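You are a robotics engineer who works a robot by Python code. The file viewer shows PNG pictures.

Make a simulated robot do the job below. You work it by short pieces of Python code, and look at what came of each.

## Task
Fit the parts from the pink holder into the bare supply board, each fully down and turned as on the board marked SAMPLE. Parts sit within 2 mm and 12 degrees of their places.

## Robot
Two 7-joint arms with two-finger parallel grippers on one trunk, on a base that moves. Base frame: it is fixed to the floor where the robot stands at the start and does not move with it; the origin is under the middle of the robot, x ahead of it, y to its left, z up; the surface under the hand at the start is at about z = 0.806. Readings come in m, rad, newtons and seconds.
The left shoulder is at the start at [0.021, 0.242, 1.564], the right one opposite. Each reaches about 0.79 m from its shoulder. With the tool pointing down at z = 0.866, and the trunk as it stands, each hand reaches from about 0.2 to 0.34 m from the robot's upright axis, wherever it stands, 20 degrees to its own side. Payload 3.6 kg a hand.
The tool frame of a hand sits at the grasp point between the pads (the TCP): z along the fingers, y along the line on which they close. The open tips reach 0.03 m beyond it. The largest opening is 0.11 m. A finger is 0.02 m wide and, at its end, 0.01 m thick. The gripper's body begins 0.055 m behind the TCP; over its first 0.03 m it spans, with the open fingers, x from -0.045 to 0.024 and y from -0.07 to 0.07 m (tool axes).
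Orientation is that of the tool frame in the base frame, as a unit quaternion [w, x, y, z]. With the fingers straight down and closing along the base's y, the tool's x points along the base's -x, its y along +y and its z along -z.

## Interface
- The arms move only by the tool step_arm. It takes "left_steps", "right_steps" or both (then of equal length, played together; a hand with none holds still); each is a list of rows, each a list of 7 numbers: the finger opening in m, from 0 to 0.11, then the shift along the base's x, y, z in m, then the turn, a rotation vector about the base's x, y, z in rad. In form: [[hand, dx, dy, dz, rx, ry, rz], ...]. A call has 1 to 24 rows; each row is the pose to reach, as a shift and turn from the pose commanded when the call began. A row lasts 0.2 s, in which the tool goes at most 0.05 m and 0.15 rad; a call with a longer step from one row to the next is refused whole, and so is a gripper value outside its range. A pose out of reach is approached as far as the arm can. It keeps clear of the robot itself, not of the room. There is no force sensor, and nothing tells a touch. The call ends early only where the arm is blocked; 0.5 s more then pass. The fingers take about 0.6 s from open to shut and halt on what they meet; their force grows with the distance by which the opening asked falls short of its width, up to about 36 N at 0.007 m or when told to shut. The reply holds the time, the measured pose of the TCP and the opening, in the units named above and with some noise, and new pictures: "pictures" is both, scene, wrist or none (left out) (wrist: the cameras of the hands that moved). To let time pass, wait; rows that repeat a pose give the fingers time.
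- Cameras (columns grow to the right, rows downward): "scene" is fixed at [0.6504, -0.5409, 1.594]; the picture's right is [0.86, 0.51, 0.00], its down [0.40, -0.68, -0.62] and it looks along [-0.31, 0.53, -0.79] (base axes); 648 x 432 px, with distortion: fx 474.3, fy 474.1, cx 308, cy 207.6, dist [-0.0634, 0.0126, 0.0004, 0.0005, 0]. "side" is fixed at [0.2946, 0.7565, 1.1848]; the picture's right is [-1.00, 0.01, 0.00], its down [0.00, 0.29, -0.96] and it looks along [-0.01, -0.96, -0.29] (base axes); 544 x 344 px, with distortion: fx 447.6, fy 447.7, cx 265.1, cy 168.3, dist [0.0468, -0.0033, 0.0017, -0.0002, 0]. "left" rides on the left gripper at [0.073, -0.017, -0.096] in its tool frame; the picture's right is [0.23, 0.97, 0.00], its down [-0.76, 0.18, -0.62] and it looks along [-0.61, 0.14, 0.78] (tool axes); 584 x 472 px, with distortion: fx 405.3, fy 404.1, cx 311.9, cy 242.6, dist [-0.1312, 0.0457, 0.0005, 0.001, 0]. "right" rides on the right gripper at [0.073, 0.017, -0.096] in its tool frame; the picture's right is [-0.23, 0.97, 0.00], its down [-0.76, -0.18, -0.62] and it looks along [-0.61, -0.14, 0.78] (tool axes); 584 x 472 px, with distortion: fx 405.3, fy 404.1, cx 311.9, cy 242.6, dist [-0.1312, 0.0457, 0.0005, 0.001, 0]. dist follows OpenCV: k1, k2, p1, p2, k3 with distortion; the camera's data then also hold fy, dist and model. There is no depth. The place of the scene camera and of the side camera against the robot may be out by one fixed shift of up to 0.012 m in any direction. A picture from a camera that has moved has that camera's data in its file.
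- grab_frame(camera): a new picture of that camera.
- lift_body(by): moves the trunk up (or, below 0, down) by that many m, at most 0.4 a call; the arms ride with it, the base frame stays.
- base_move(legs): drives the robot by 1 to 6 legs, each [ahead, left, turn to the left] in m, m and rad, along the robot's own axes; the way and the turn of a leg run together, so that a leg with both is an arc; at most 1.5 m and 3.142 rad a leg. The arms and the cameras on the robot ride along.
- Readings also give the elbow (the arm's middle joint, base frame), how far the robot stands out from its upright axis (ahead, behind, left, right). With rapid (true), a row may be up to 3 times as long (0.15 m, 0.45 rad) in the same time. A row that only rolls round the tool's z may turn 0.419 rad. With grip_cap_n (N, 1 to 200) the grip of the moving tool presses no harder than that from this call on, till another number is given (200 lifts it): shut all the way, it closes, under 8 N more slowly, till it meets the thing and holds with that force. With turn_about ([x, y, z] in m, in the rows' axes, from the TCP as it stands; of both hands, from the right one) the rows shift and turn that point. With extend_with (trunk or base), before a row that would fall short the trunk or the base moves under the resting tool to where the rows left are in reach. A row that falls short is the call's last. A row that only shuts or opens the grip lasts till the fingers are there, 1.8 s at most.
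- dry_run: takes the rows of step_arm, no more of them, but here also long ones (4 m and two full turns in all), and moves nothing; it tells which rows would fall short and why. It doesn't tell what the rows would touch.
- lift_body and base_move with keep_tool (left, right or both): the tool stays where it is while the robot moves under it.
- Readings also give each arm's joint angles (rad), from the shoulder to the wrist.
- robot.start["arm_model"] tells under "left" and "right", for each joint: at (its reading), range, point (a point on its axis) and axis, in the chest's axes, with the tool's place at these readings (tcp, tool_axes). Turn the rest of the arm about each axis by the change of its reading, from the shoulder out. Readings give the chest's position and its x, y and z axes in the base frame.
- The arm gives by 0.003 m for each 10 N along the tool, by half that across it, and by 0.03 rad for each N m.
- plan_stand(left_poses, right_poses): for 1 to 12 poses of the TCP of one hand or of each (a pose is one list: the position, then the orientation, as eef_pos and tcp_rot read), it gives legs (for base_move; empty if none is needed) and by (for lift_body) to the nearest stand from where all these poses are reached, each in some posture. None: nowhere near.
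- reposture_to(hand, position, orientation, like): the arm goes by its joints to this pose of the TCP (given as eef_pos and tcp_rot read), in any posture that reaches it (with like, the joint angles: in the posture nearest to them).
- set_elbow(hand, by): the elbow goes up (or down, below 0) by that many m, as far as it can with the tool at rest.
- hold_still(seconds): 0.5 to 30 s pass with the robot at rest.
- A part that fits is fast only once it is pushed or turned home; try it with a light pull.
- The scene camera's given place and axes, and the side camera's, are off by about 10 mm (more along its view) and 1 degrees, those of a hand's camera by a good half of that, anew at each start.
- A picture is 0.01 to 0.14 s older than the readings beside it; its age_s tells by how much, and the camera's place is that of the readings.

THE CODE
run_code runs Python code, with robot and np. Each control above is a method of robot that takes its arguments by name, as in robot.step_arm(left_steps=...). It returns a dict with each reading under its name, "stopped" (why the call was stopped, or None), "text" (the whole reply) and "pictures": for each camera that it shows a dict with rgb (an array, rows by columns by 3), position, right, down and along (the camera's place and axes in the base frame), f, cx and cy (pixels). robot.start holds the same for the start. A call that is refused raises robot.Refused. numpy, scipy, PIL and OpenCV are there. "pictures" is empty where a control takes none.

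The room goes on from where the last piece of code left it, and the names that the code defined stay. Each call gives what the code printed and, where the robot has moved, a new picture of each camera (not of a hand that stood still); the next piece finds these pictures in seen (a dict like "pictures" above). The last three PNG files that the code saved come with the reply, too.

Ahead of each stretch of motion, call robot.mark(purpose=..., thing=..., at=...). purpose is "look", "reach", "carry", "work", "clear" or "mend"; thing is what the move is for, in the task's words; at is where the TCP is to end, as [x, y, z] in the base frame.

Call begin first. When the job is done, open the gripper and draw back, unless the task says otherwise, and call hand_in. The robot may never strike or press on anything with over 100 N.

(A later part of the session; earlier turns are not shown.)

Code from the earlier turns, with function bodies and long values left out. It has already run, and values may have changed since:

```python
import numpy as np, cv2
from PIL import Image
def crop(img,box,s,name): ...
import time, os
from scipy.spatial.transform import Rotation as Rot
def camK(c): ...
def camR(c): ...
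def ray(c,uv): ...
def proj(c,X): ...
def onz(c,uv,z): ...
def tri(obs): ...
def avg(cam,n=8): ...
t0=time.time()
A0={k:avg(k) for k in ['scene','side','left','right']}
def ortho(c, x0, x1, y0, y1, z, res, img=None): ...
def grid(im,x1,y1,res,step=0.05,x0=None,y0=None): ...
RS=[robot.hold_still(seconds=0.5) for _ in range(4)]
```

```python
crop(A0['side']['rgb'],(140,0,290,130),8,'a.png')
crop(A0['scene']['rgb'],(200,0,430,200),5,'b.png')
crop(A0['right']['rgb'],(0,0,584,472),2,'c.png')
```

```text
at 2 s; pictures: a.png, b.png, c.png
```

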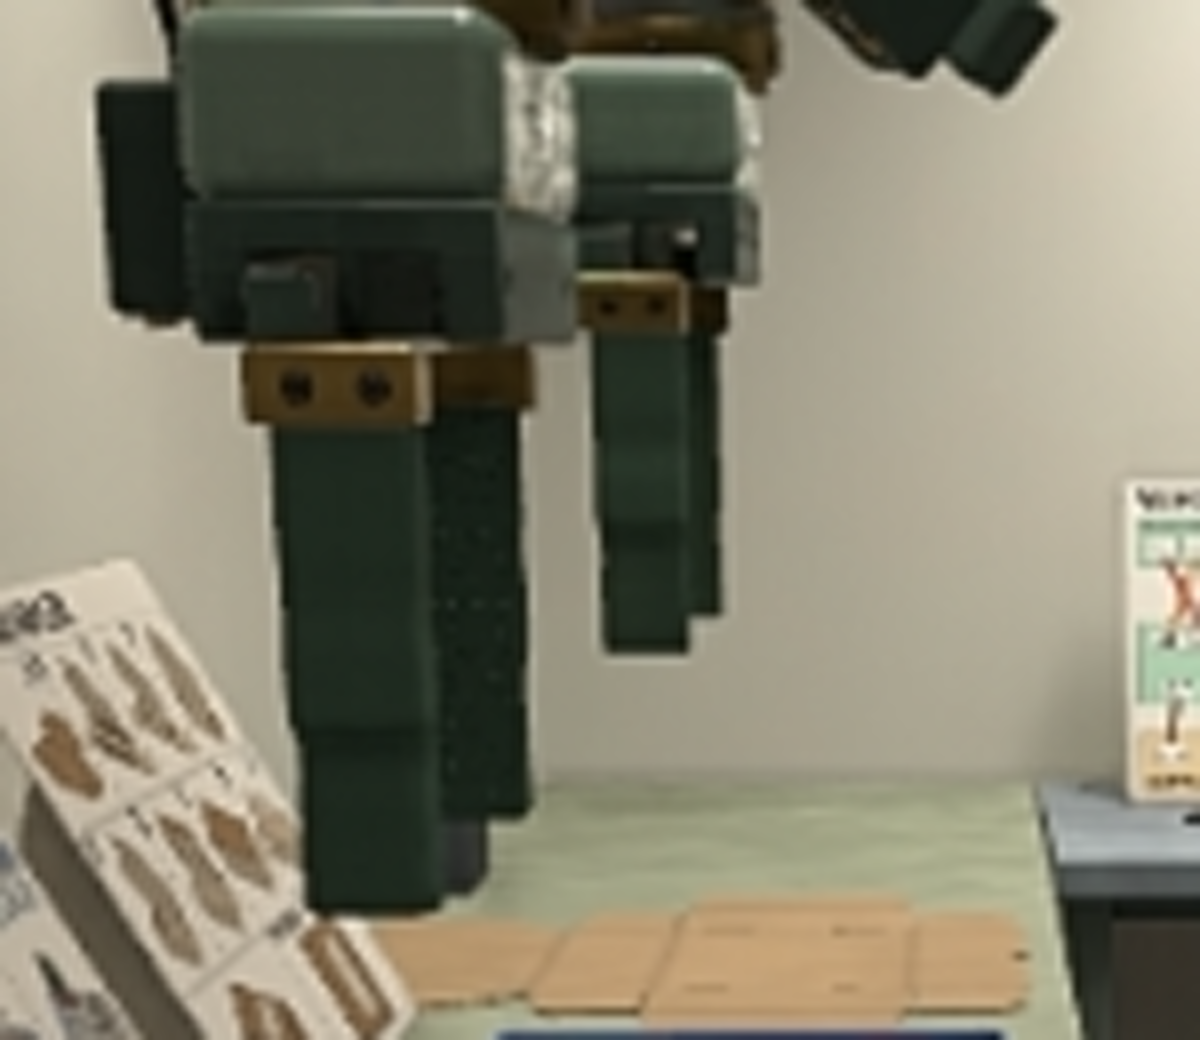

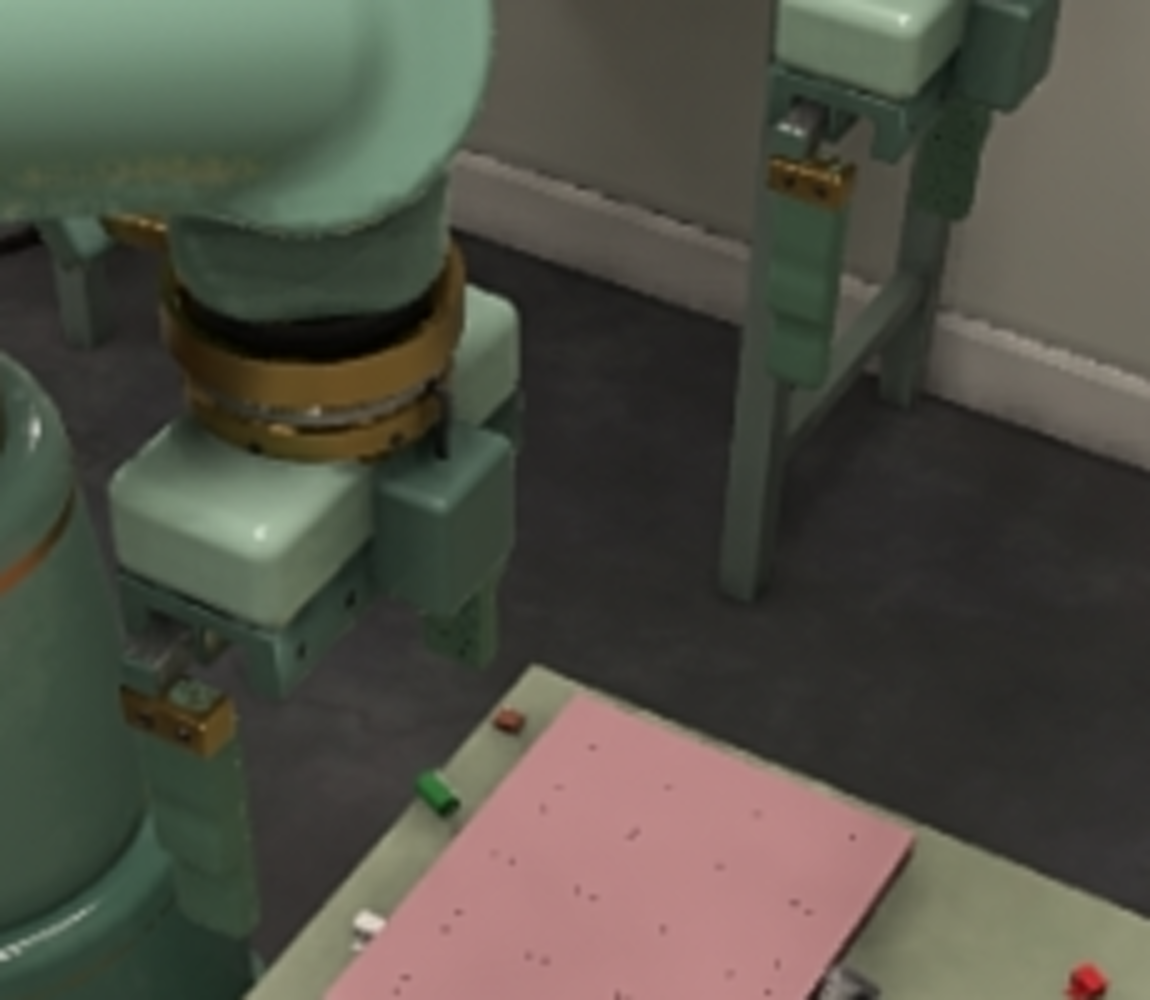

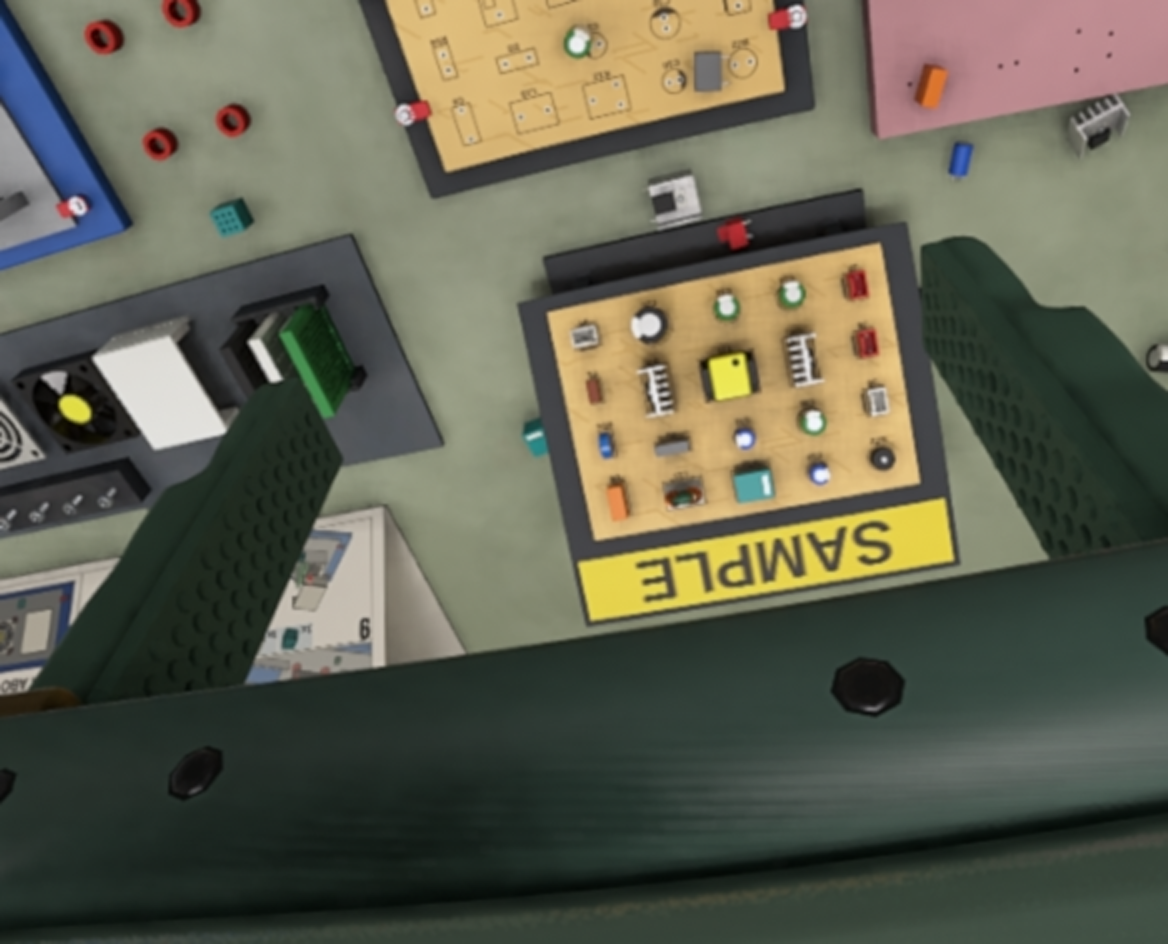

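```python
AM=robot.start['arm_model']
def rotm(a,t):
    a=np.asarray(a,float);a=a/np.linalg.norm(a);K=np.array([[0,-a[2],a[1]],[a[2],0,-a[0]],[-a[1],a[0],0]])
    return np.eye(3)+np.sin(t)*K+(1-np.cos(t))*K@K
def orth(R):
    u,_,vt=np.linalg.svd(R);return u@vt
AMn={h:dict(at=np.array(m['at']),rng=np.array(m['range']),pt=np.array(m['point']),ax=np.array(m['axis'])/np.linalg.norm(m['axis'],axis=1,keepdims=True),tcp=np.array(m['tcp']),R=orth(np.array(m['tool_axes']).T)) for h,m in AM.items()}
def fk(h,q,full=False):
    m=AMn[h];R=np.eye(3);t=np.zeros(3);pts=[];axs=[]
    for i in range(7):
        pts.append(R@m['pt'][i]+t);axs.append(R@m['ax'][i])
        Ri=rotm(m['ax'][i],q[i]-m['at'][i]);t=t+R@(m['pt'][i]-Ri@m['pt'][i]);R=R@Ri
    p=R@m['tcp']+t;Rt=R@m['R']
    return (p,Rt,np.array(pts),np.array(axs)) if full else (p,Rt)
def q2R(q): return Rot.from_quat([q[1],q[2],q[3],q[0]]).as_matrix()
def R2q(R):
    x,y,z,w=Rot.from_matrix(R).as_quat();return [float(w),float(x),float(y),float(z)]
for h in ['left','right']:
    p,R,pts,axs=fk(h,np.zeros(7),True);print(h,p,'\n',R,'\n',pts,'\n',axs)
dn=[0,0,1,0]
for h,pos in [('left',[0.645,0.062,0.84]),('left',[0.60,0.135,0.84]),('right',[0.568,-0.265,0.84]),('right',[0.33,-0.175,0.85]),('left',[0.33,-0.175,0.85]),('left',[0.23,0.15,0.84])]:
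    r=robot.plan_stand(**{h+'_poses':[pos+dn]});print(h,pos,r['text'] if r else r)
```

```text
left [ 0.0196  0.2417 -0.7898] 
 [[-1.      0.0001  0.0004]
 [ 0.0001  1.     -0.0002]
 [-0.0004 -0.0002 -1.    ]] 
 [[ 0.0195  0.1738  0.0002]
 [ 0.0195  0.2418  0.0002]
 [ 0.0195  0.2418 -0.0934]
 [ 0.0487  0.2418 -0.3117]
 [ 0.0196  0.2418 -0.4039]
 [ 0.0196  0.2417 -0.5998]
 [ 0.0196  0.2418 -0.6548]] 
 [[ 0.     -1.      0.0001]
 [ 1.     -0.      0.0003]
 [-0.0004  0.      1.    ]
 [-0.     -1.      0.0001]
 [-0.0004  0.0002  1.    ]
 [-0.0003 -0.8658  0.5003]
 [-0.0004  0.0002  1.    ]]
right [ 0.02   -0.2415 -0.7897] 
 [[-1.      0.      0.0005]
 [ 0.      1.      0.    ]
 [-0.0005  0.     -1.    ]] 
 [[ 0.0195 -0.1736  0.0003]
 [ 0.0195 -0.2416  0.0003]
 [ 0.0195 -0.2416 -0.0933]
 [ 0.0488 -0.2415 -0.3117]
 [ 0.0197 -0.2415 -0.4038]
 [ 0.0198 -0.2415 -0.5997]
 [ 0.0199 -0.2415 -0.6547]] 
 [[ 0.     -1.      0.0001]
 [-1.     -0.     -0.0004]
 [ 0.0004 -0.0001 -1.    ]
 [-0.0001 -1.      0.    ]
 [ 0.0004 -0.     -1.    ]
 [ 0.0002 -0.8659 -0.5002]
 [ 0.0005  0.     -1.    ]]
left [0.645, 0.062, 0.84] legs: [[0.15, -0.075, 0.0]]
by: -0.4
left [0.6, 0.135, 0.84] legs: [[0.075, 0.0, 0.0]]
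by: -0.4
right [0.568, -0.265, 0.84] legs: []
by: -0.5
right [0.33, -0.175, 0.85] legs: []
by: -0.2
left [0.33, -0.175, 0.85] legs: []
by: -0.5
left [0.23, 0.15, 0.84] legs: []
by: -0.2
at 2 s; pictures: scene, side
```

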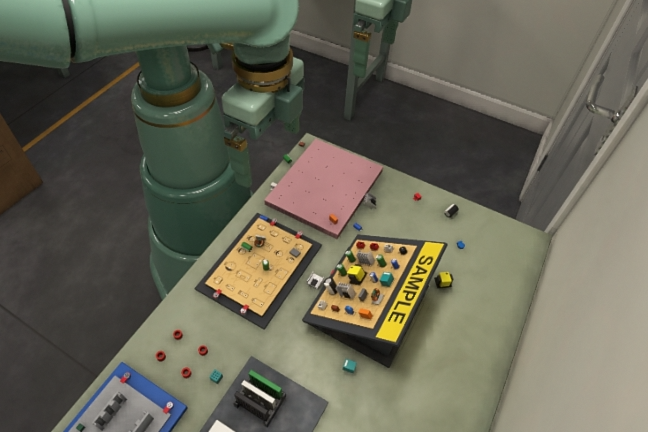

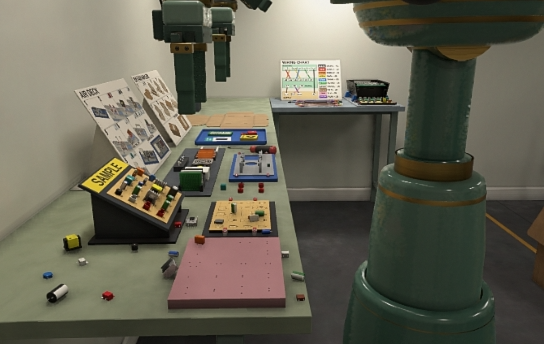

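```python
def Rz(a): return rotm([0,0,1],a)
def Ry(a): return rotm([0,1,0],a)
def Rx(a): return rotm([1,0,0],a)
RD=np.diag([-1.,1,-1])
def toolR(yaw,tilt=0):
    # yaw (deg) about base z from the default pose; tilt>0 (deg): body leans to the camera side (camera low), <0: camera high
    return Rz(np.radians(yaw))@Ry(np.radians(-tilt))@RD
def ik(h,p,R,q0,n=60,wq=0.0):
    q=np.array(q0,float);rng=AMn[h]['rng']
    for it in range(n):
        pp,RR,pts,axs=fk(h,q,True)
        e=np.r_[p-pp,0.3*Rot.from_matrix(R@RR.T).as_rotvec()]
        if np.linalg.norm(e)<1e-5: break
        J=np.r_[np.cross(axs,pp-pts).T,0.3*axs.T]
        dq=J.T@np.linalg.solve(J@J.T+1e-4*np.eye(6),e)
        s=np.abs(dq).max()
        if s>0.3:dq*=0.3/s
        q=np.clip(q+dq,rng[:,0]+0.01,rng[:,1]-0.01)
    return q,np.linalg.norm(e)
def ik_all(h,p,R,chest,Rc=np.eye(3),sw=np.arange(-40,121,10)):
    # analytic-ish: swivel 0 = elbow down, 90 = elbow out
    pc=Rc.T@(np.array(p)-chest);Rt=Rc.T@R;s=1 if h=='left' else -1
    S=np.array([0.0195,s*0.2417,0.0002]);W=pc-0.19*Rt[:,2];d=np.linalg.norm(W-S)
    l1=np.hypot(0.3119,0.0292);l2=np.hypot(0.2881,0.0292)
    if d>0.5995:return []
    a1=np.arctan2(0.0292,0.3119);a2=np.arctan2(0.0292,0.2881)
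    q4=np.pi-np.arccos(np.clip((l1*l1+l2*l2-d*d)/(2*l1*l2),-1,1))+a1+a2
    rng=AMn[h]['rng']
    if q4>rng[3,1]:return []
    n=(W-S)/d;u=np.array([0,0,-1.]);u-=n*(u@n);u/=np.linalg.norm(u);v=np.cross(n,u)*s
    ca=(l1*l1+d*d-l2*l2)/(2*l1*d);out=[]
    _,_,p0,_=fk(h,[0,0,0,q4,0,0,0],True);e0=p0[3]-S;w0=p0[5]-S
    def fr(a,b):
        a=a/np.linalg.norm(a);c=np.cross(a,b);c/=np.linalg.norm(c);return np.c_[a,c,np.cross(a,c)]
    for w in sw:
        E=l1*(ca*n+np.sqrt(1-ca*ca)*(np.cos(np.radians(w))*u+np.sin(np.radians(w))*v))
        Rs=fr(W-S,E)@fr(w0,e0).T
        a,b,c=Rot.from_matrix(Rs).as_euler('YXZ')
        for (a,b,c) in [(a,b,c),(a+np.pi,np.pi-b,c+np.pi)]:
            wr=lambda x:(x+np.pi)%(2*np.pi)-np.pi
            q=np.array([wr(-a),wr(s*b),wr(s*c),q4,0,0,0])
            if np.any(q[:3]<rng[:3,0]) or np.any(q[:3]>rng[:3,1]):continue
            _,R4,pts,axs=fk(h,q,True)
            cb=R4[:,2]@Rt[:,2];c6=(cb-0.25)/0.75
            if c6<-1:continue
            for sg in (1,-1):
                q[4:]=0;q[5]=sg*np.arccos(min(c6,1));_,R6=fk(h,q);ax=axs[4]
                z1=R6[:,2]-ax*(ax@R6[:,2]);z2=Rt[:,2]-ax*(ax@Rt[:,2])
                q[4]=np.arctan2(ax@np.cross(z1,z2),z1@z2)
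                _,R6,_,ax6=fk(h,q,True);q[6]=np.arctan2(ax6[6]@np.cross(R6[:,0],Rt[:,0]),R6[:,0]@Rt[:,0])
                mg=np.minimum(q-rng[:,0],rng[:,1]-q)
                if mg.min()>0: out.append((w,sg,q.copy(),mg.min(),Rc@(S+E)+chest))
    return out
ch=np.array([0.001,0,1.564])
for h in ['left','right']:
    o=ik_all(h,robot.start[h+'_eef_pos'],RD,ch)
    for x in o: print(h,x[0],x[1],x[2],round(x[3],2))
for dz in [-0.2,-0.25,-0.3,-0.35,-0.4]:
    print(dz)
    for h,p in [('right',[0.28,-0.24,0.85]),('right',[0.375,-0.10,0.85]),('right',[0.39,0.0,0.86]),('right',[0.27,0.03,0.86]),('right',[0.45,-0.15,0.84]),('left',[0.23,0.15,0.84]),('left',[0.35,0.03,0.86]),('left',[0.525,0.133,0.84])]:
        o=ik_all(h,p,RD,ch+[0,0,dz]);print('  ',h,p,sorted(set(int(x[0]) for x in o)))
```

```text
left -20 1 [ 0.1777 -0.3024 -0.0323  1.6155  2.0258  2.2626  2.3433] 0.1
left -20 -1 [ 0.1777 -0.3024 -0.0323  1.6155  0.5168 -2.2626  0.8342] 0.1
left -10 1 [ 0.1894 -0.1815 -0.1549  1.6155  2.1405  2.3127  2.4413] 0.22
left -10 -1 [ 0.1894 -0.1815 -0.1549  1.6155  0.6977 -2.3127  0.9985] 0.22
left 0 1 [ 0.2156 -0.0629 -0.2772  1.6155  2.28    2.3301  2.5643] 0.34
left 0 -1 [ 0.2156 -0.0629 -0.2772  1.6155  0.8608 -2.3301  1.1451] 0.34
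left 10 1 [ 0.256   0.0516 -0.4024  1.6155  2.443   2.3128  2.7109] 0.29
left 10 -1 [ 0.256   0.0516 -0.4024  1.6155  1.0003 -2.3128  1.2682] 0.45
left 20 1 [ 0.311   0.1601 -0.5336  1.6155  2.6239  2.2627  2.8751] 0.13
left 20 -1 [ 0.311   0.1601 -0.5336  1.6155  1.1151 -2.2627  1.3663] 0.56
left 30 -1 [ 0.3815  0.2601 -0.6738  1.6155  1.2078 -2.1851  1.4418] 0.66
left 40 -1 [ 0.4682  0.3491 -0.8252  1.6155  1.2828 -2.0861  1.4988] 0.75
left 50 -1 [ 0.5714  0.4239 -0.9896  1.6155  1.3447 -1.9711  1.5415] 0.83
left 60 -1 [ 0.6904  0.4814 -1.1672  1.6155  1.3972 -1.8444  1.5732] 0.88
left 70 1 [ 0.8223  0.5185 -1.3559  1.6155 -2.7416  1.7093 -2.5886] 0.12
left 70 -1 [ 0.8223  0.5185 -1.3559  1.6155  1.4432 -1.7093  1.5962] 0.9
left 80 1 [ 0.9617  0.5327 -1.5514  1.6155 -2.5817  1.568  -2.4546] 0.28
left 80 -1 [ 0.9617  0.5327 -1.5514  1.6155  1.4852 -1.568   1.6123] 0.9
left 90 1 [ 1.1019  0.5232 -1.7475  1.6155 -2.4301  1.4221 -2.3331] 0.43
left 90 -1 [ 1.1019  0.5232 -1.7475  1.6155  1.5251 -1.4221  1.6222] 0.82
left 100 1 [ 1.2357  0.4905 -1.938   1.6155 -2.2851  1.273  -2.2237] 0.58
left 100 -1 [ 1.2357  0.4905 -1.938   1.6155  1.5647 -1.273   1.6261] 0.63
left 110 1 [ 1.3576  0.4369 -2.118   1.6155 -2.1443  1.1215 -2.1265] 0.45
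left 110 -1 [ 1.3576  0.4369 -2.118   1.6155  1.606  -1.1215  1.6238] 0.45
left 120 1 [ 1.4641  0.3652 -2.2851  1.6155 -2.0044  0.9685 -2.0425] 0.28
left 120 -1 [ 1.4641  0.3652 -2.2851  1.6155  1.6517 -0.9685  1.6136] 0.28
right -20 1 [ 0.136  -0.2856  0.0526  1.7591  1.9359  2.3882  2.1325] 0.12
right -20 -1 [ 0.136  -0.2856  0.0526  1.7591  0.5977 -2.3882  0.7943] 0.12
right -10 1 [ 0.1368 -0.156  -0.0643  1.7591  2.0419  2.4489  2.2309] 0.25
right -10 -1 [ 0.1368 -0.156  -0.0643  1.7591  0.7919 -2.4489  0.9809] 0.25
right 0 1 [ 0.1528 -0.0275 -0.1799  1.7591  2.1804  2.4703  2.3618] 0.37
right 0 -1 [ 0.1528 -0.0275 -0.1799  1.7591  0.9625 -2.4703  1.1439] 0.37
right 10 1 [ 0.1835  0.0984 -0.298   1.7591  2.3509  2.4489  2.5248] 0.41
right 10 -1 [ 0.1835  0.0984 -0.298   1.7591  1.1009 -2.4489  1.2748] 0.41
right 20 1 [ 0.2298  0.2196 -0.4224  1.7591  2.5452  2.3882  2.7114] 0.29
right 20 -1 [ 0.2298  0.2196 -0.4224  1.7591  1.2069 -2.3882  1.3732] 0.47
right 30 1 [ 0.2932  0.3339 -0.5568  1.7591  2.7504  2.2967  2.9088] 0.09
right 30 -1 [ 0.2932  0.3339 -0.5568  1.7591  1.2863 -2.2967  1.4447] 0.57
right 40 -1 [ 0.3757  0.4385 -0.705   1.7591  1.3462 -2.1832  1.4964] 0.68
right 50 -1 [ 0.4795  0.5299 -0.8705  1.7591  1.3927 -2.0546  1.5341] 0.75
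right 60 -1 [ 0.6056  0.604  -1.0553  1.7591  1.4302 -1.9156  1.562 ] 0.75
right 70 1 [ 0.7525  0.6561 -1.2591  1.7591 -2.7769  1.7696 -2.6557] 0.09
right 70 -1 [ 0.7525  0.6561 -1.2591  1.7591  1.4616 -1.7696  1.5829] 0.75
right 80 1 [ 0.9143  0.6822 -1.4766  1.7591 -2.6188  1.6184 -2.5095] 0.24
right 80 -1 [ 0.9143  0.6822 -1.4766  1.7591  1.4891 -1.6184  1.5984] 0.75
right 90 1 [ 1.0811  0.6799 -1.6988  1.7591 -2.472   1.4637 -2.3766] 0.39
right 90 -1 [ 1.0811  0.6799 -1.6988  1.7591  1.5141 -1.4637  1.6096] 0.75
right 100 1 [ 1.2411  0.6494 -1.9147  1.7591 -2.3347  1.3063 -2.2557] 0.53
right 100 -1 [ 1.2411  0.6494 -1.9147  1.7591  1.538  -1.3063  1.6171] 0.65
right 110 1 [ 1.3849  0.5935 -2.1157  1.7591 -2.2046  1.1469 -2.1459] 0.45
right 110 -1 [ 1.3849  0.5935 -2.1157  1.7591  1.5619 -1.1469  1.6207] 0.45
right 120 1 [ 1.5075  0.5164 -2.2974  1.7591 -2.0794  0.9862 -2.0467] 0.27
right 120 -1 [ 1.5075  0.5164 -2.2974  1.7591  1.5873 -0.9862  1.6202] 0.27
-0.2
   right [0.28, -0.24, 0.85] [-30, -20, -10, 0, 10, 20, 30, 40, 50, 60, 70, 80, 90, 100, 110, 120]
   right [0.375, -0.1, 0.85] [-30, -20, -10, 0, 10, 20, 30, 40, 50, 60, 70, 80, 90, 100, 110, 120]
   right [0.39, 0.0, 0.86] [-20, -10, 0, 10, 20, 30, 40, 50, 60, 70, 80, 90, 100, 110, 120]
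   right [0.27, 0.03, 0.86] [-30, -20, -10, 0, 10, 20, 30, 40, 50, 60, 70, 80, 90, 100, 110, 120]
   right [0.45, -0.15, 0.84] [-30, -20, -10, 0, 10, 20, 30, 40, 50, 60, 70, 80, 90, 100, 110, 120]
   left [0.23, 0.15, 0.84] [-30, -20, -10, 0, 10, 20, 30, 40, 50, 60, 70, 80, 90, 100, 110, 120]
   left [0.35, 0.03, 0.86] [-20, -10, 0, 10, 20, 30, 40, 50, 60, 70, 80, 90, 100, 110, 120]
   left [0.525, 0.133, 0.84] []
-0.25
   right [0.28, -0.24, 0.85] [-20, -10, 0, 10, 20, 30, 40, 50, 60, 70, 80, 90, 100, 110, 120]
   right [0.375, -0.1, 0.85] [-20, -10, 0, 10, 20, 30, 40, 50, 60, 70, 80, 90, 100, 110, 120]
   right [0.39, 0.0, 0.86] [-10, 0, 10, 20, 30, 40, 50, 60, 70, 80, 90, 100, 110, 120]
   right [0.27, 0.03, 0.86] [-20, -10, 0, 10, 20, 30, 40, 50, 60, 70, 80, 90, 100, 110, 120]
   right [0.45, -0.15, 0.84] [-30, -20, -10, 0, 10, 20, 30, 40, 50, 60, 70, 80, 90, 100, 110, 120]
   left [0.23, 0.15, 0.84] [-30, -20, -10, 0, 10, 20, 30, 40, 50, 60, 70, 80, 90, 100, 110, 120]
   left [0.35, 0.03, 0.86] [-20, -10, 0, 10, 20, 30, 40, 50, 60, 70, 80, 90, 100, 110, 120]
   left [0.525, 0.133, 0.84] [-40, -30, -20, -10, 0, 10, 20, 30, 40, 50, 60, 70, 80, 90, 100, 110, 120]
-0.3
   right [0.28, -0.24, 0.85] [-20, -10, 0, 10, 20, 30, 40, 50, 60, 70, 80, 90, 100, 110, 120]
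   right [0.375, -0.1, 0.85] [-20, -10, 0, 10, 20, 30, 40, 50, 60, 70, 80, 90, 100, 110, 120]
   right [0.39, 0.0, 0.86] [-10, 0, 10, 20, 30, 40, 50, 60, 70, 80, 90, 100, 110, 120]
   right [0.27, 0.03, 0.86] [-20, -10, 0, 10, 20, 30, 40, 50, 60, 70, 80, 90, 100, 110, 120]
   right [0.45, -0.15, 0.84] [-20, -10, 0, 10, 20, 30, 40, 50, 60, 70, 80, 90, 100, 110, 120]
   left [0.23, 0.15, 0.84] [-30, -20, -10, 0, 10, 20, 30, 40, 50, 60, 70, 80, 90, 100, 110, 120]
   left [0.35, 0.03, 0.86] [-20, -10, 0, 10, 20, 30, 40, 50, 60, 70, 80, 90, 100, 110, 120]
   left [0.525, 0.133, 0.84] [-30, -20, -10, 0, 10, 20, 30, 40, 50, 60, 70, 80, 90, 100, 110, 120]
-0.35
   right [0.28, -0.24, 0.85] [30, 40, 50, 60, 70, 80, 90, 100, 110, 120]
   right [0.375, -0.1, 0.85] [-20, 20, 30, 40, 50, 60, 70, 80, 90, 100, 110, 120]
   right [0.39, 0.0, 0.86] [-10, 0, 10, 20, 30, 40, 50, 60, 70, 80, 90, 100, 110, 120]
   right [0.27, 0.03, 0.86] [30, 40, 50, 60, 70, 80, 90, 100, 110, 120]
   right [0.45, -0.15, 0.84] [-20, -10, 0, 10, 20, 30, 40, 50, 60, 70, 80, 90, 100, 110, 120]
   left [0.23, 0.15, 0.84] [-30, 30, 40, 50, 60, 70, 80, 90, 100, 110, 120]
   left [0.35, 0.03, 0.86] [20, 30, 40, 50, 60, 70, 80, 90, 100, 110, 120]
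   left [0.525, 0.133, 0.84] [-30, -20, -10, 0, 10, 20, 30, 40, 50, 60, 70, 80, 90, 100, 110, 120]
-0.4
   right [0.28, -0.24, 0.85] [50, 60, 70, 80, 90, 100, 110, 120]
   right [0.375, -0.1, 0.85] [40, 50, 60, 70, 80, 90, 100, 110, 120]
   right [0.39, 0.0, 0.86] [30, 40, 50, 60, 70, 80, 90, 100, 110, 120]
   right [0.27, 0.03, 0.86] [50, 60, 70, 80, 90, 100, 110, 120]
   right [0.45, -0.15, 0.84] [30, 40, 50, 60, 70, 80, 90, 100, 110, 120]
   left [0.23, 0.15, 0.84] [50, 60, 70, 80, 90, 100, 110, 120]
   left [0.35, 0.03, 0.86] [40, 50, 60, 70, 80, 90, 100, 110, 120]
   left [0.525, 0.133, 0.84] [-20, -10, 0, 10, 20, 30, 40, 50, 60, 70, 80, 90, 100, 110, 120]
at 2 s; pictures: none, as the robot has not moved
```

```python
import pickle
ST=dict(RS[-1])
def upd(r):
    for k,v in r.items():
        if k not in('pictures','text'):ST[k]=v
    if r.get('stopped'):print('STOPPED:',r['stopped'])
    return r
def pose(h): return np.array(ST[h+'_eef_pos']),q2R(ST[h+'_tcp_rot'])
CMD={h:[pose(h)[0].copy(),RD.copy(),0.11] for h in['left','right']}
VIEWS=[]
def snap(h,n=4,tag=''):
    c=avg(h,n);del c['all']
    c['hand']=h;c['tag']=tag;c['t']=ST['t']
    if h in('left','right'):
        c['tcp'],c['Rt']=pose(h);c['grip']=ST[h+'_grip_width'];c['q']=np.array(ST[h+'_joint angles'])
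        c['cmd']=[np.copy(x) for x in CMD[h]];c['chest']=np.array(ST['chest position']);c['Rc']=np.array(ST['chest axes']).T
    c['i']=len(VIEWS);VIEWS.append(c);return c
for k in['scene','side','left','right']: snap(k,8,'start')
def plan_rows(h,wps,v=0.04,w=0.13,ease=True):
    # wps: list of (pos,R,grip); returns rows along the polyline with easing at the ends
    p0,R0,g0=CMD[h];pts=[(p0,R0,g0)]
    for p,R,g in wps:
        pts.append((pts[-1][0] if p is None else np.array(p,float),pts[-1][1] if R is None else R,pts[-1][2] if g is None else g))
    L=[max(np.linalg.norm(b[0]-a[0])/v,Rot.from_matrix(b[1]@a[1].T).magnitude()/w,abs(b[2]-a[2])/0.04,1e-6) for a,b in zip(pts,pts[1:])]
    out=[]
    for i,(a,b) in enumerate(zip(pts,pts[1:])):
        n=int(np.ceil(L[i]-1e-6)) or 1
        ss=np.arange(1,n+1)/n
        if ease and i==len(L)-1 and n>=2:
            ss=np.r_[ss[:-1],1-0.3/n,1]
        rv=Rot.from_matrix(b[1]@a[1].T).as_rotvec()
        for s in ss: out.append((a[0]+s*(b[0]-a[0]),Rot.from_rotvec(rv*s).as_matrix()@a[1],a[2]+s*(b[2]-a[2])))
    return out
def to_rows(h,poses):
    p0,R0,_=CMD[h]
    return [[float(np.clip(g,0,0.11))]+[float(x) for x in p-p0]+[float(x) for x in Rot.from_matrix(R@R0.T).as_rotvec()] for p,R,g in poses]
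def run_poses(PP,**kw):
    n=max(len(v) for v in PP.values())
    PP={h:v+[v[-1]]*(n-len(v)) for h,v in PP.items()}
    k=int(np.ceil(n/24));m=int(np.ceil(n/k))
    for i in range(0,n,m):
        r=upd(robot.step_arm(**{h+'_steps':to_rows(h,v[i:i+m]) for h,v in PP.items()},**kw))
        for h,v in PP.items(): CMD[h]=[np.copy(x) for x in v[i:i+m][-1][:2]]+[v[i:i+m][-1][2]]
        if r['stopped']: print(r['text']);break
    for h in PP: status(h)
    return r
def status(h):
    p,R=pose(h);print(h,'t',ST['t'],'pos',p,'err mm',np.round((p-CMD[h][0])*1e3,1),'rot err deg',np.round(np.degrees(Rot.from_matrix(R@CMD[h][1].T).as_rotvec()),2),'grip',ST[h+'_grip_width'],'q',ST[h+'_joint angles'],'chest',ST['chest position'])
def go(h,wps,v=0.04,w=0.13,**kw): return run_poses({h:plan_rows(h,wps,v,w)},**kw)
def dry(h,wps):
    ps=plan_rows(h,wps,0.1,0.3,False)
    if len(ps)>24: ps=[ps[i] for i in np.round(np.linspace(0,len(ps)-1,24)).astype(int)]
    r=robot.dry_run(**{h+'_steps':to_rows(h,ps)});print(r['text']);return r
def show(c,name='a.png',s=2,box=None):
    H,W=c['rgb'].shape[:2];crop(c['rgb'],box or (0,0,W,H),s,name)
dry('right',[([0.30,-0.18,1.14],None,0.05)])
robot.mark(purpose='reach',thing='green capacitor standing on the supply board',at=[0.30,-0.18,0.92])
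go('right',[([0.30,-0.18,1.1402],None,0.07)])
v=snap('right',6,'high');print(v['position']-(v['tcp']+v['Rt']@[0.073,0.017,-0.096]))
r=upd(robot.lift_body(by=-0.21));print(r['text'])
for h in CMD: CMD[h][0]=CMD[h][0]+[0,0,-0.21];status(h)
vr=snap('right',6,'board1');vl=snap('left',6,'l1')
for v,s in((vr,1),(vl,-1)):print(v['position']-(v['tcp']+v['Rt']@[0.073,s*0.017,-0.096]))
show(VIEWS[4],'a.png');show(vr,'b.png');show(vl,'c.png')
```

```text
every row is in reach
right t 3.0 pos [ 0.3005 -0.1792  1.1405] err mm [0.5 0.8 0.3] rot err deg [ 0.   -0.11 -0.23] grip 0.07 q [0.913, 0.785, -1.616, 2.025, -2.705, 1.595, -2.283] chest [0.0011, 0.0001, 1.564]
[-0.0014 -0.0003 -0.0008]
t: 6.1
left_eef_pos: [0.3881, 0.1339, 0.9162]
left_tcp_rot: [0.0, 0.0, 1.0, 0.0]
left_grip_width: 0.1098
left_joint angles: [0.202, -0.108, -0.236, 1.682, 0.824, -2.375, 1.122]
left_elbow: [0.1127, 0.201, 1.0504]
right_eef_pos: [0.299, -0.1797, 0.932]
right_tcp_rot: [0.001, 0.002, 1.0, -0.001]
right_grip_width: 0.07
right_joint angles: [1.171, 0.771, -1.902, 2.075, -2.604, 1.431, -2.073]
right_elbow: [0.2488, -0.4421, 1.238]
trunk travel left (down, up): [-0.467, 0.296]
robot x, y, heading: [-0.0014, 0.0046, 0.001]
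stands out: [0.446, 0.281, 0.301, 0.509]
chest position: [0.0145, 0.0004, 1.3525]
chest axes: [[0.9992, 0.0, -0.0403], [0.0, 1.0, 0.0], [0.0403, 0.0, 0.9992]]
left t 6.1 pos [0.3881 0.1339 0.9162] err mm [-0.4 -0.3  1.1] rot err deg [0. 0. 0.] grip 0.1098 q [0.202, -0.108, -0.236, 1.682, 0.824, -2.375, 1.122] chest [0.0145, 0.0004, 1.3525]
right t 6.1 pos [ 0.299  -0.1797  0.932 ] err mm [-1.   0.3  1.8] rot err deg [-0.11 -0.11 -0.23] grip 0.07 q [1.171, 0.771, -1.902, 2.075, -2.604, 1.431, -2.073] chest [0.0145, 0.0004, 1.3525]
[-0.0007  0.0003 -0.0011]
[ 0.0002  0.0015 -0.0005]
at 6 s; pictures: scene, right, left, side, a.png, b.png, c.png
```

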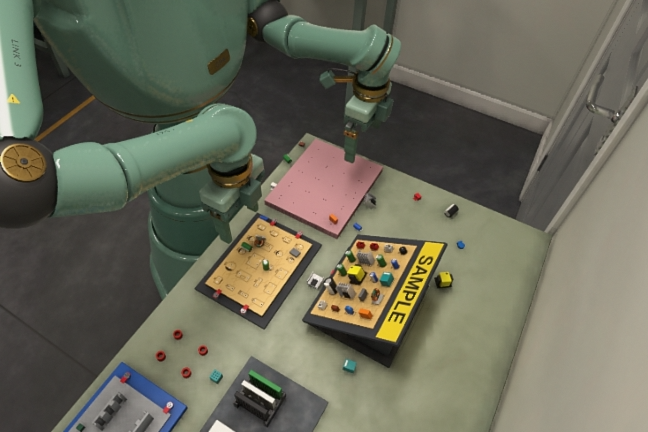

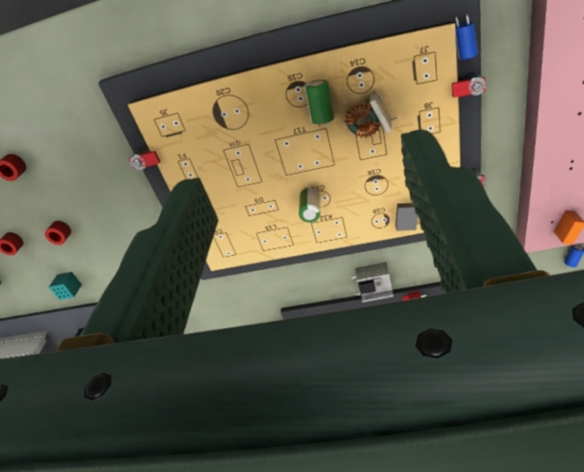

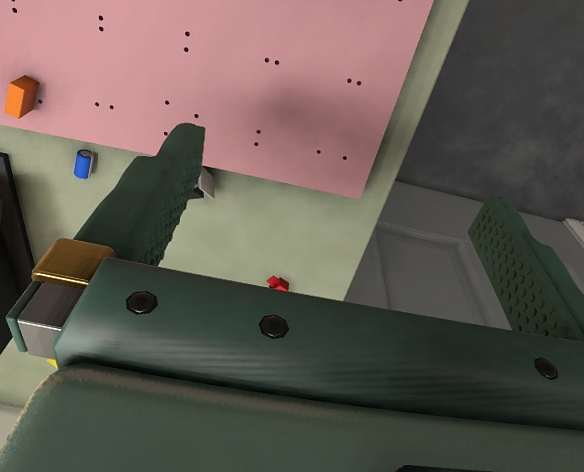

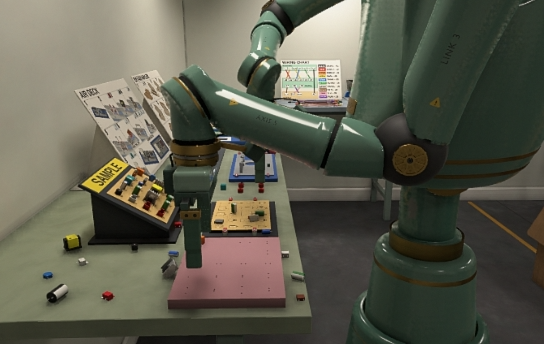

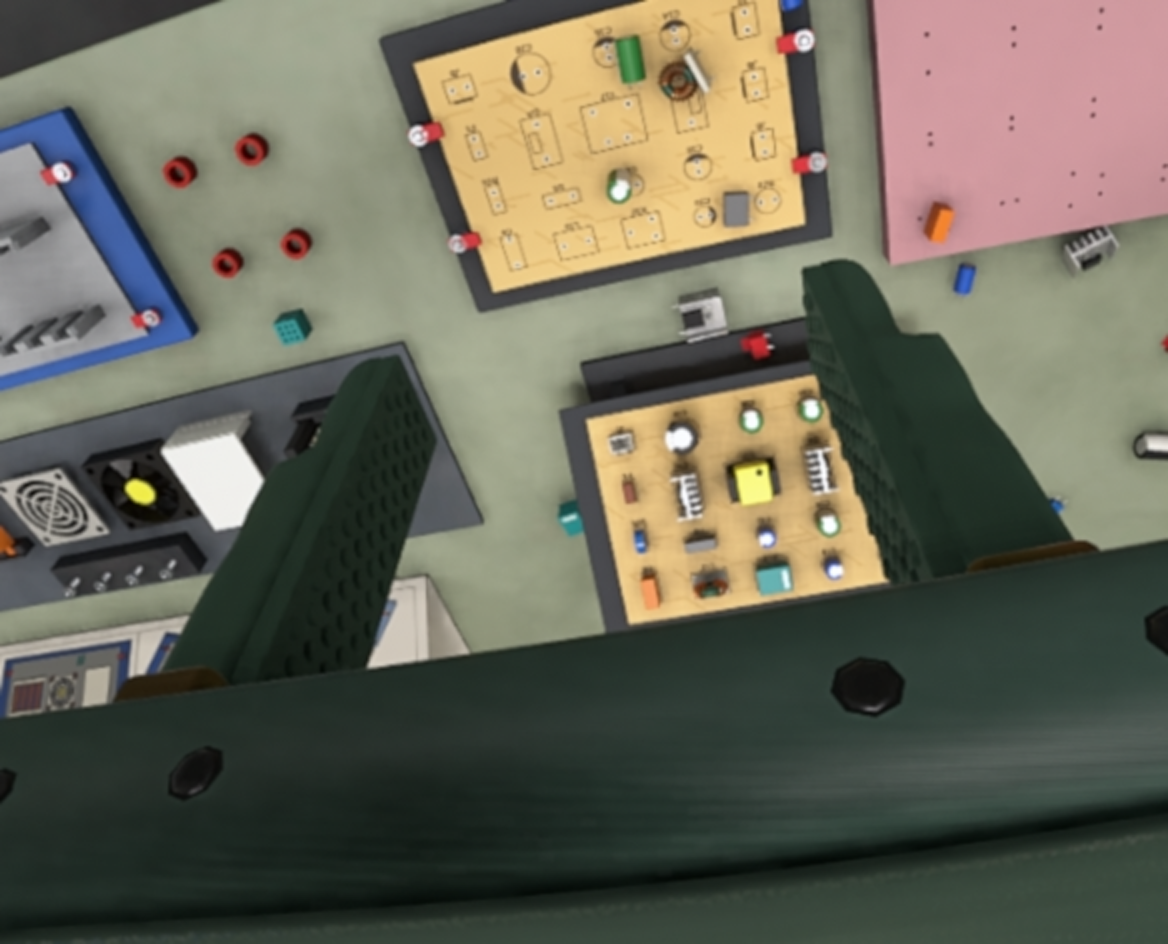

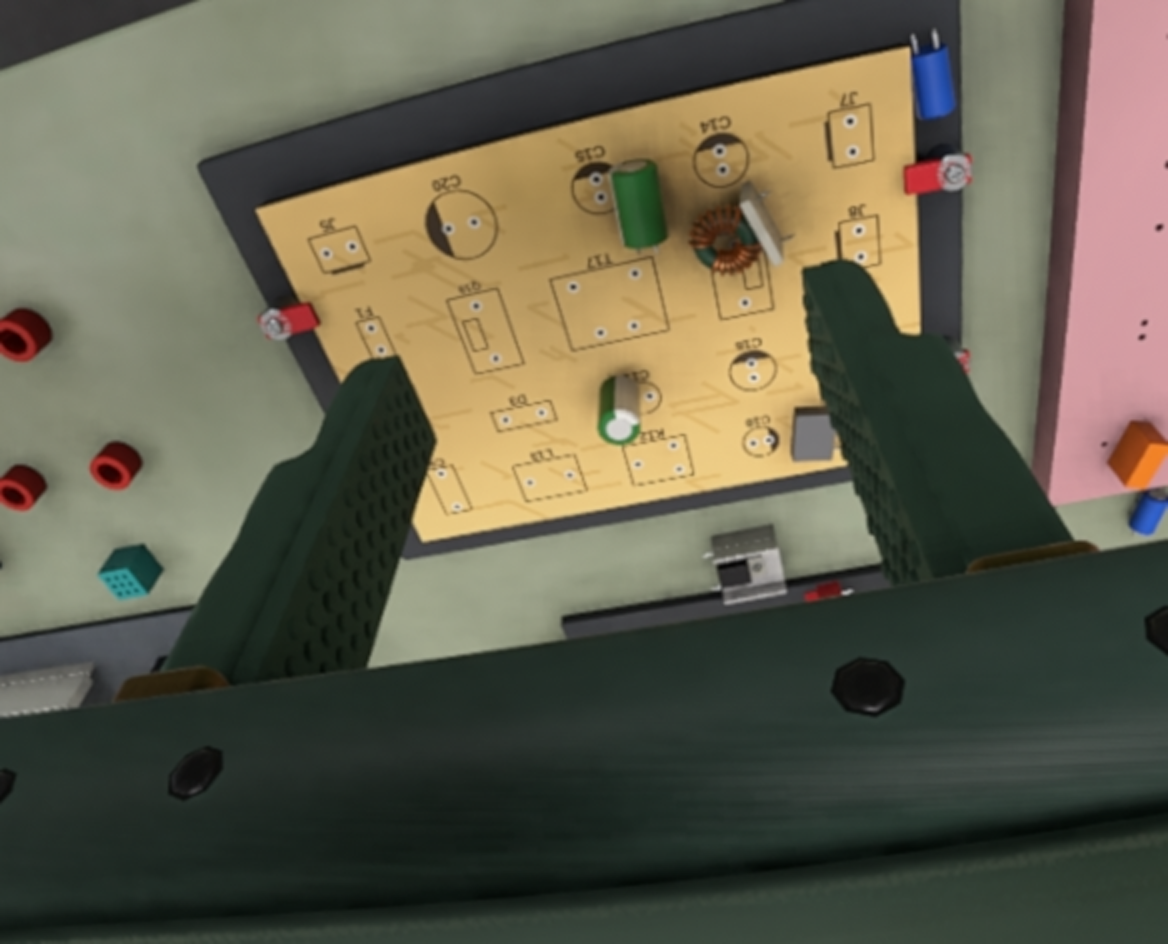

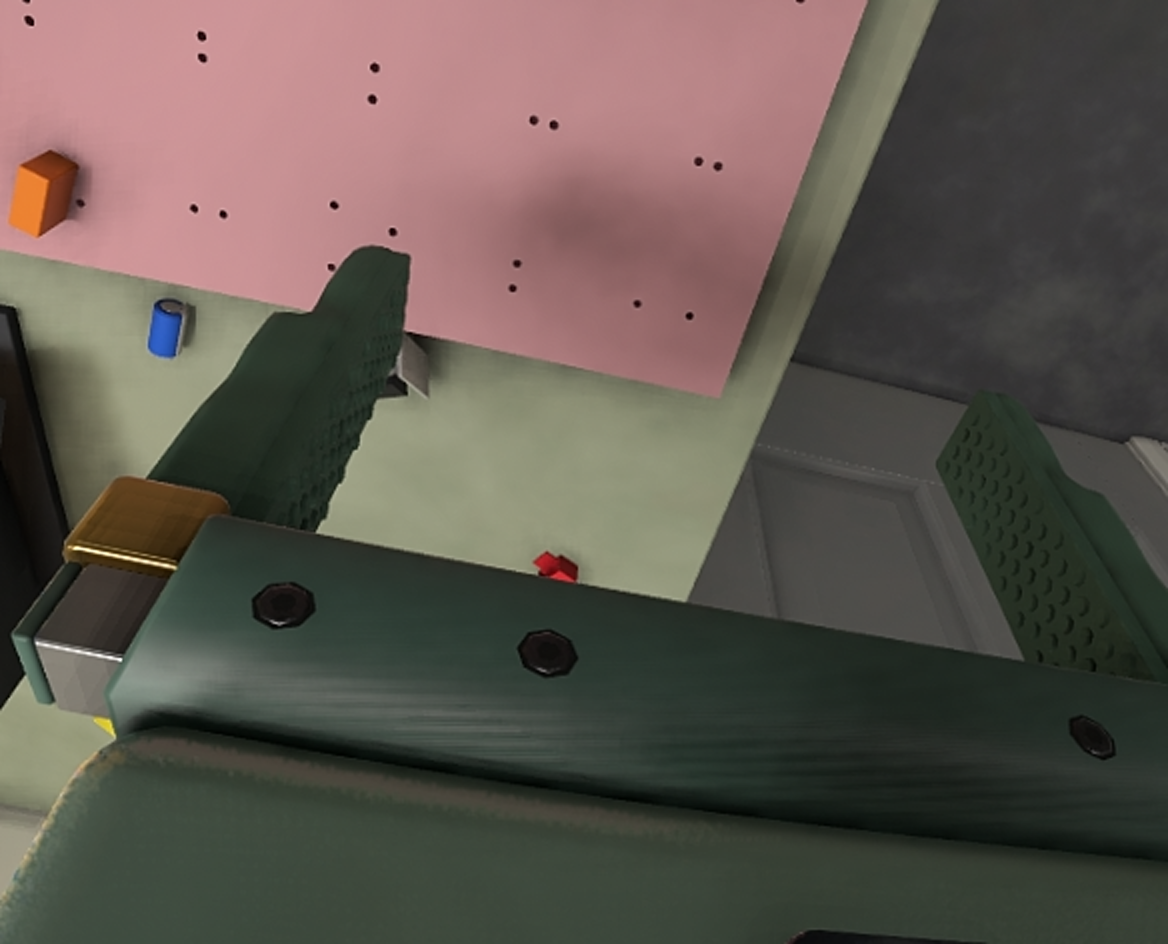

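```python
show(vr,'a.png',6,(280,0,490,150))
show(vr,'b.png',6,(240,150,450,320))
Image.fromarray(grid(ortho(vr,0.24,0.47,-0.30,-0.05,0.815,0.0002),0.47,-0.05,0.0002,0.02)).save('c.png')
```

```text
at 6 s; pictures: a.png, b.png, c.png
```

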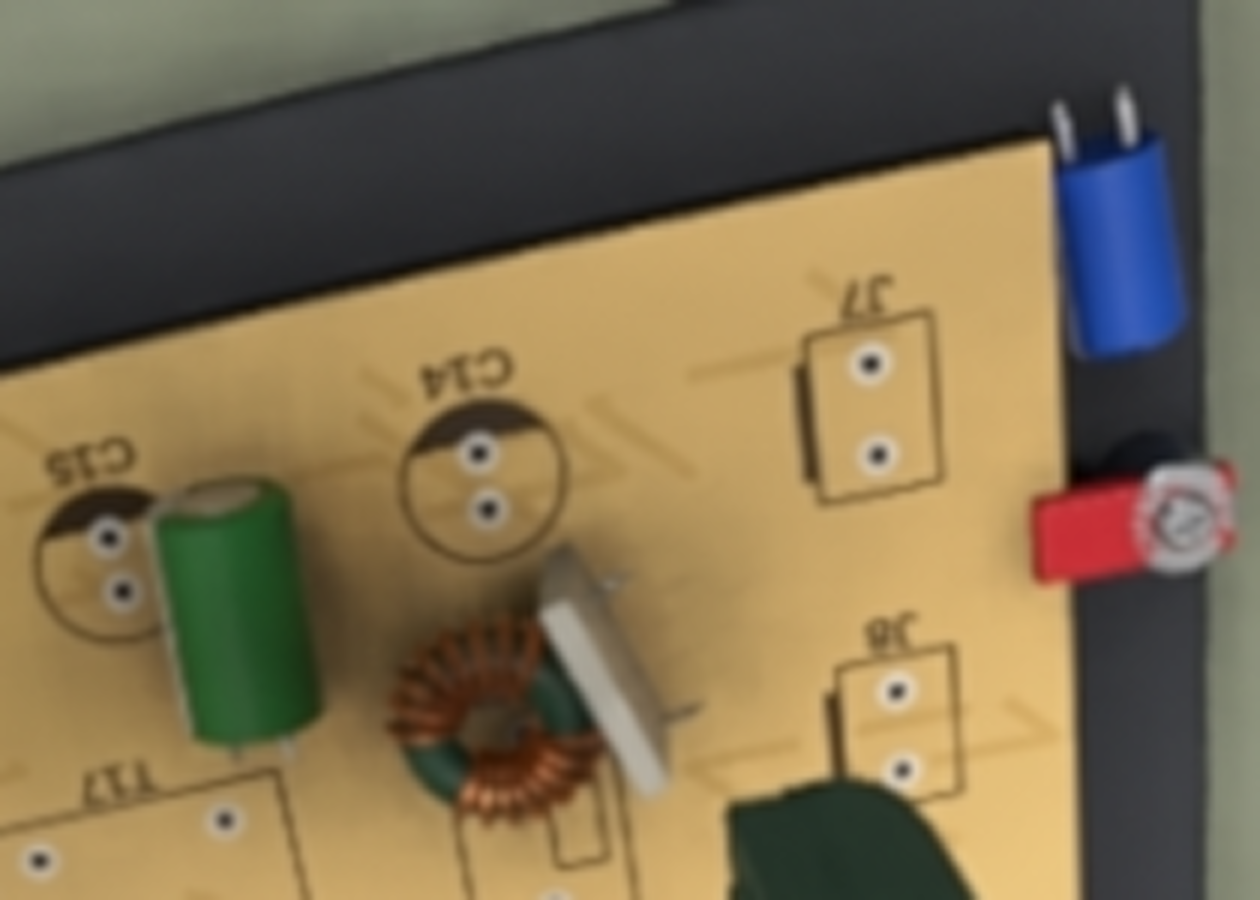

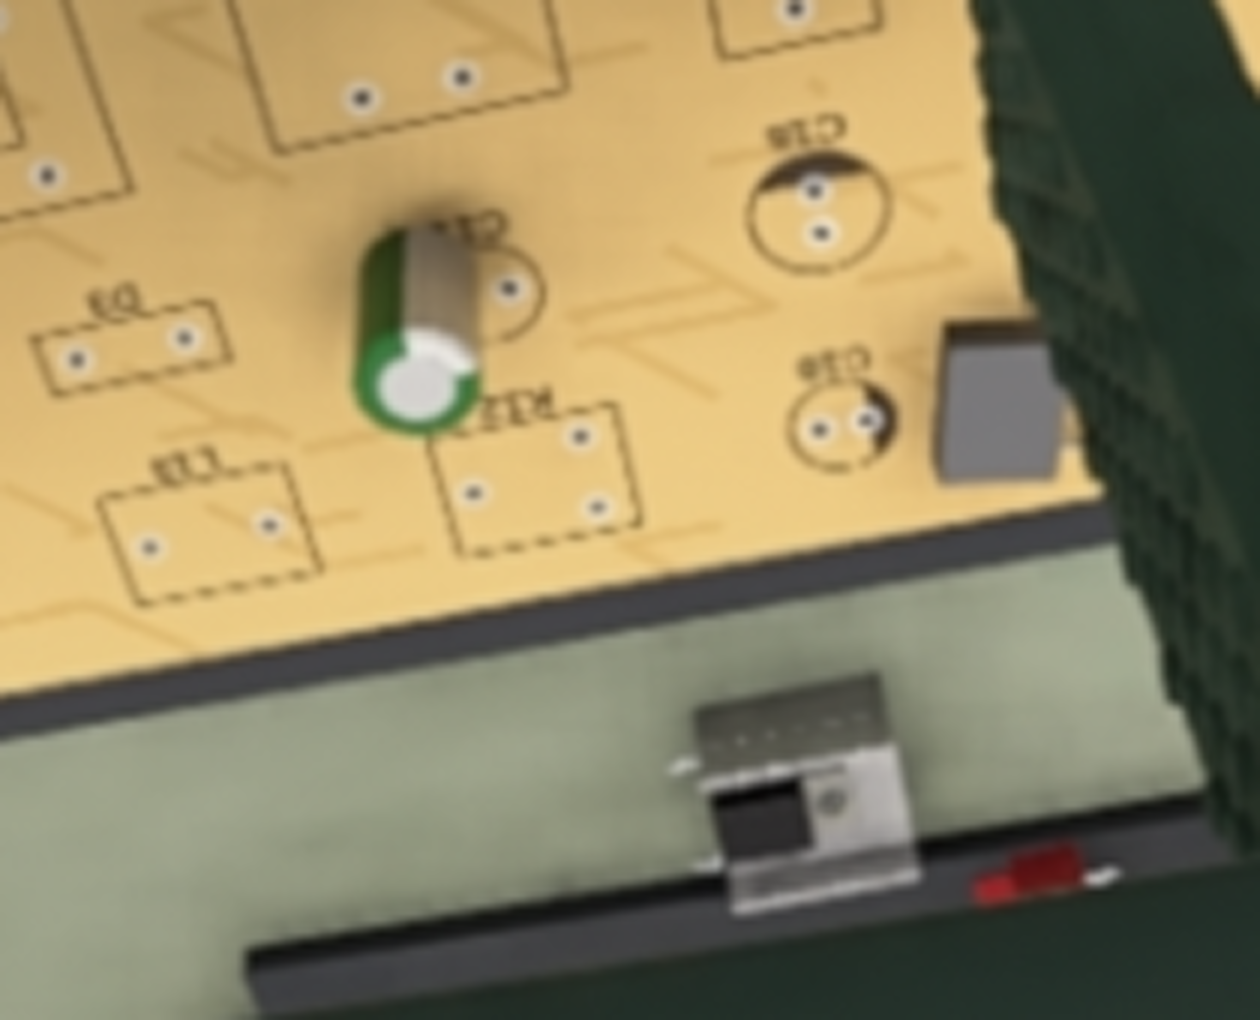

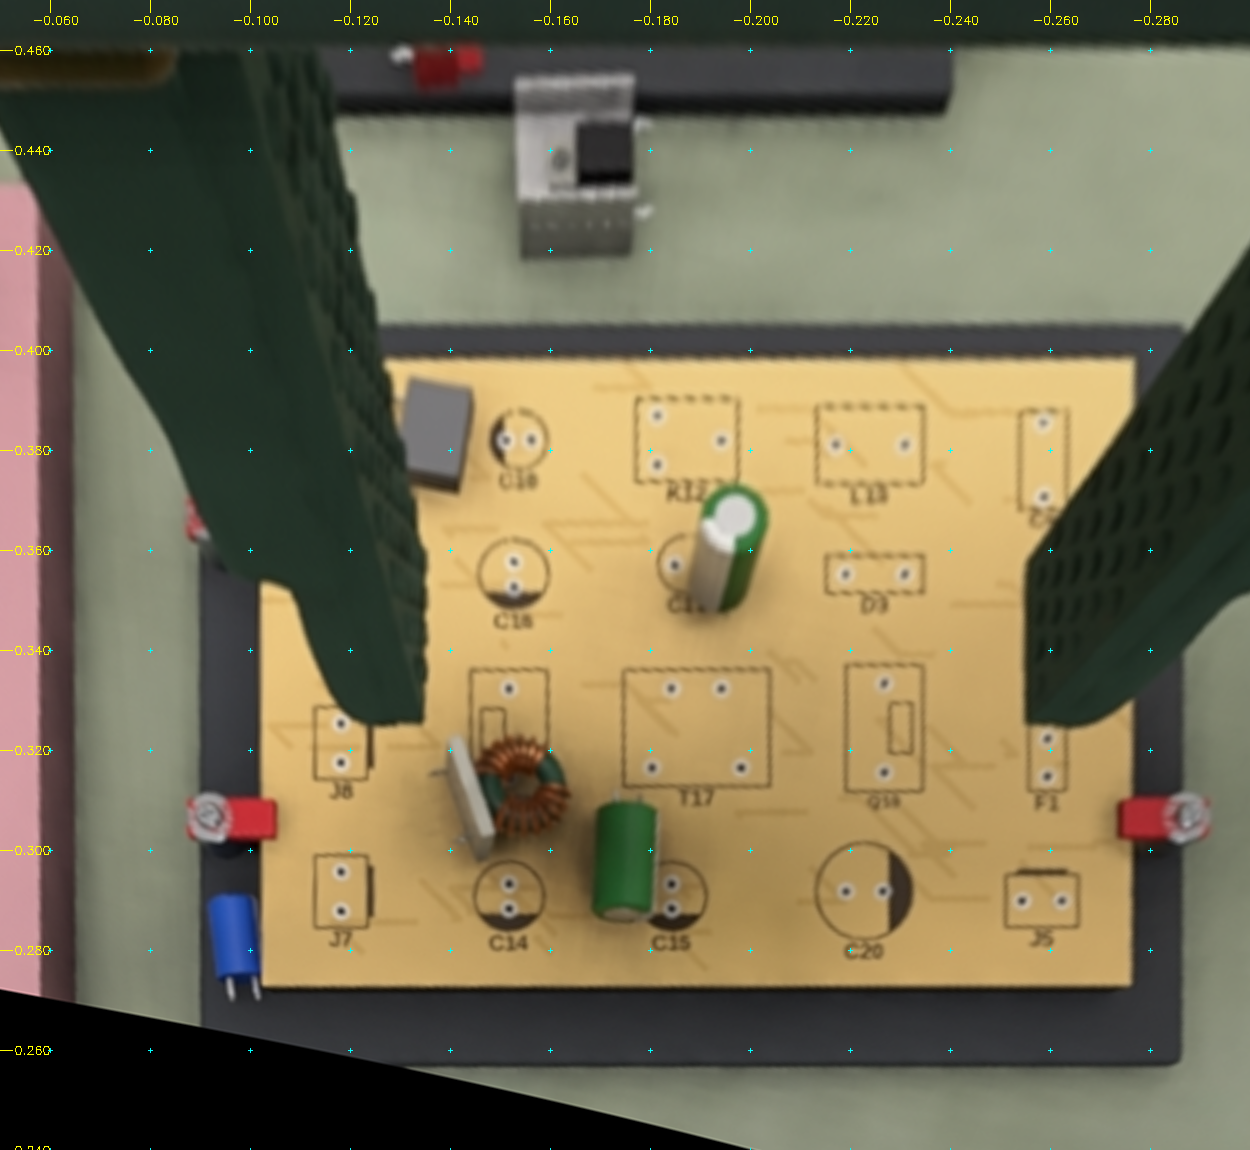

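```python
Image.fromarray(grid(ortho(VIEWS[4],0.24,0.47,-0.30,-0.05,0.812,0.0002),0.47,-0.05,0.0002,0.02)).save('a.png')
Image.fromarray(grid(ortho(vl,0.22,0.47,-0.08,0.2,0.822,0.00025),0.47,0.2,0.00025,0.02)).save('b.png')
Image.fromarray(grid(ortho(VIEWS[4],0.22,0.47,-0.08,0.2,0.822,0.00025),0.47,0.2,0.00025,0.02)).save('c.png')
```

```text
at 6 s; pictures: a.png, b.png, c.png
```

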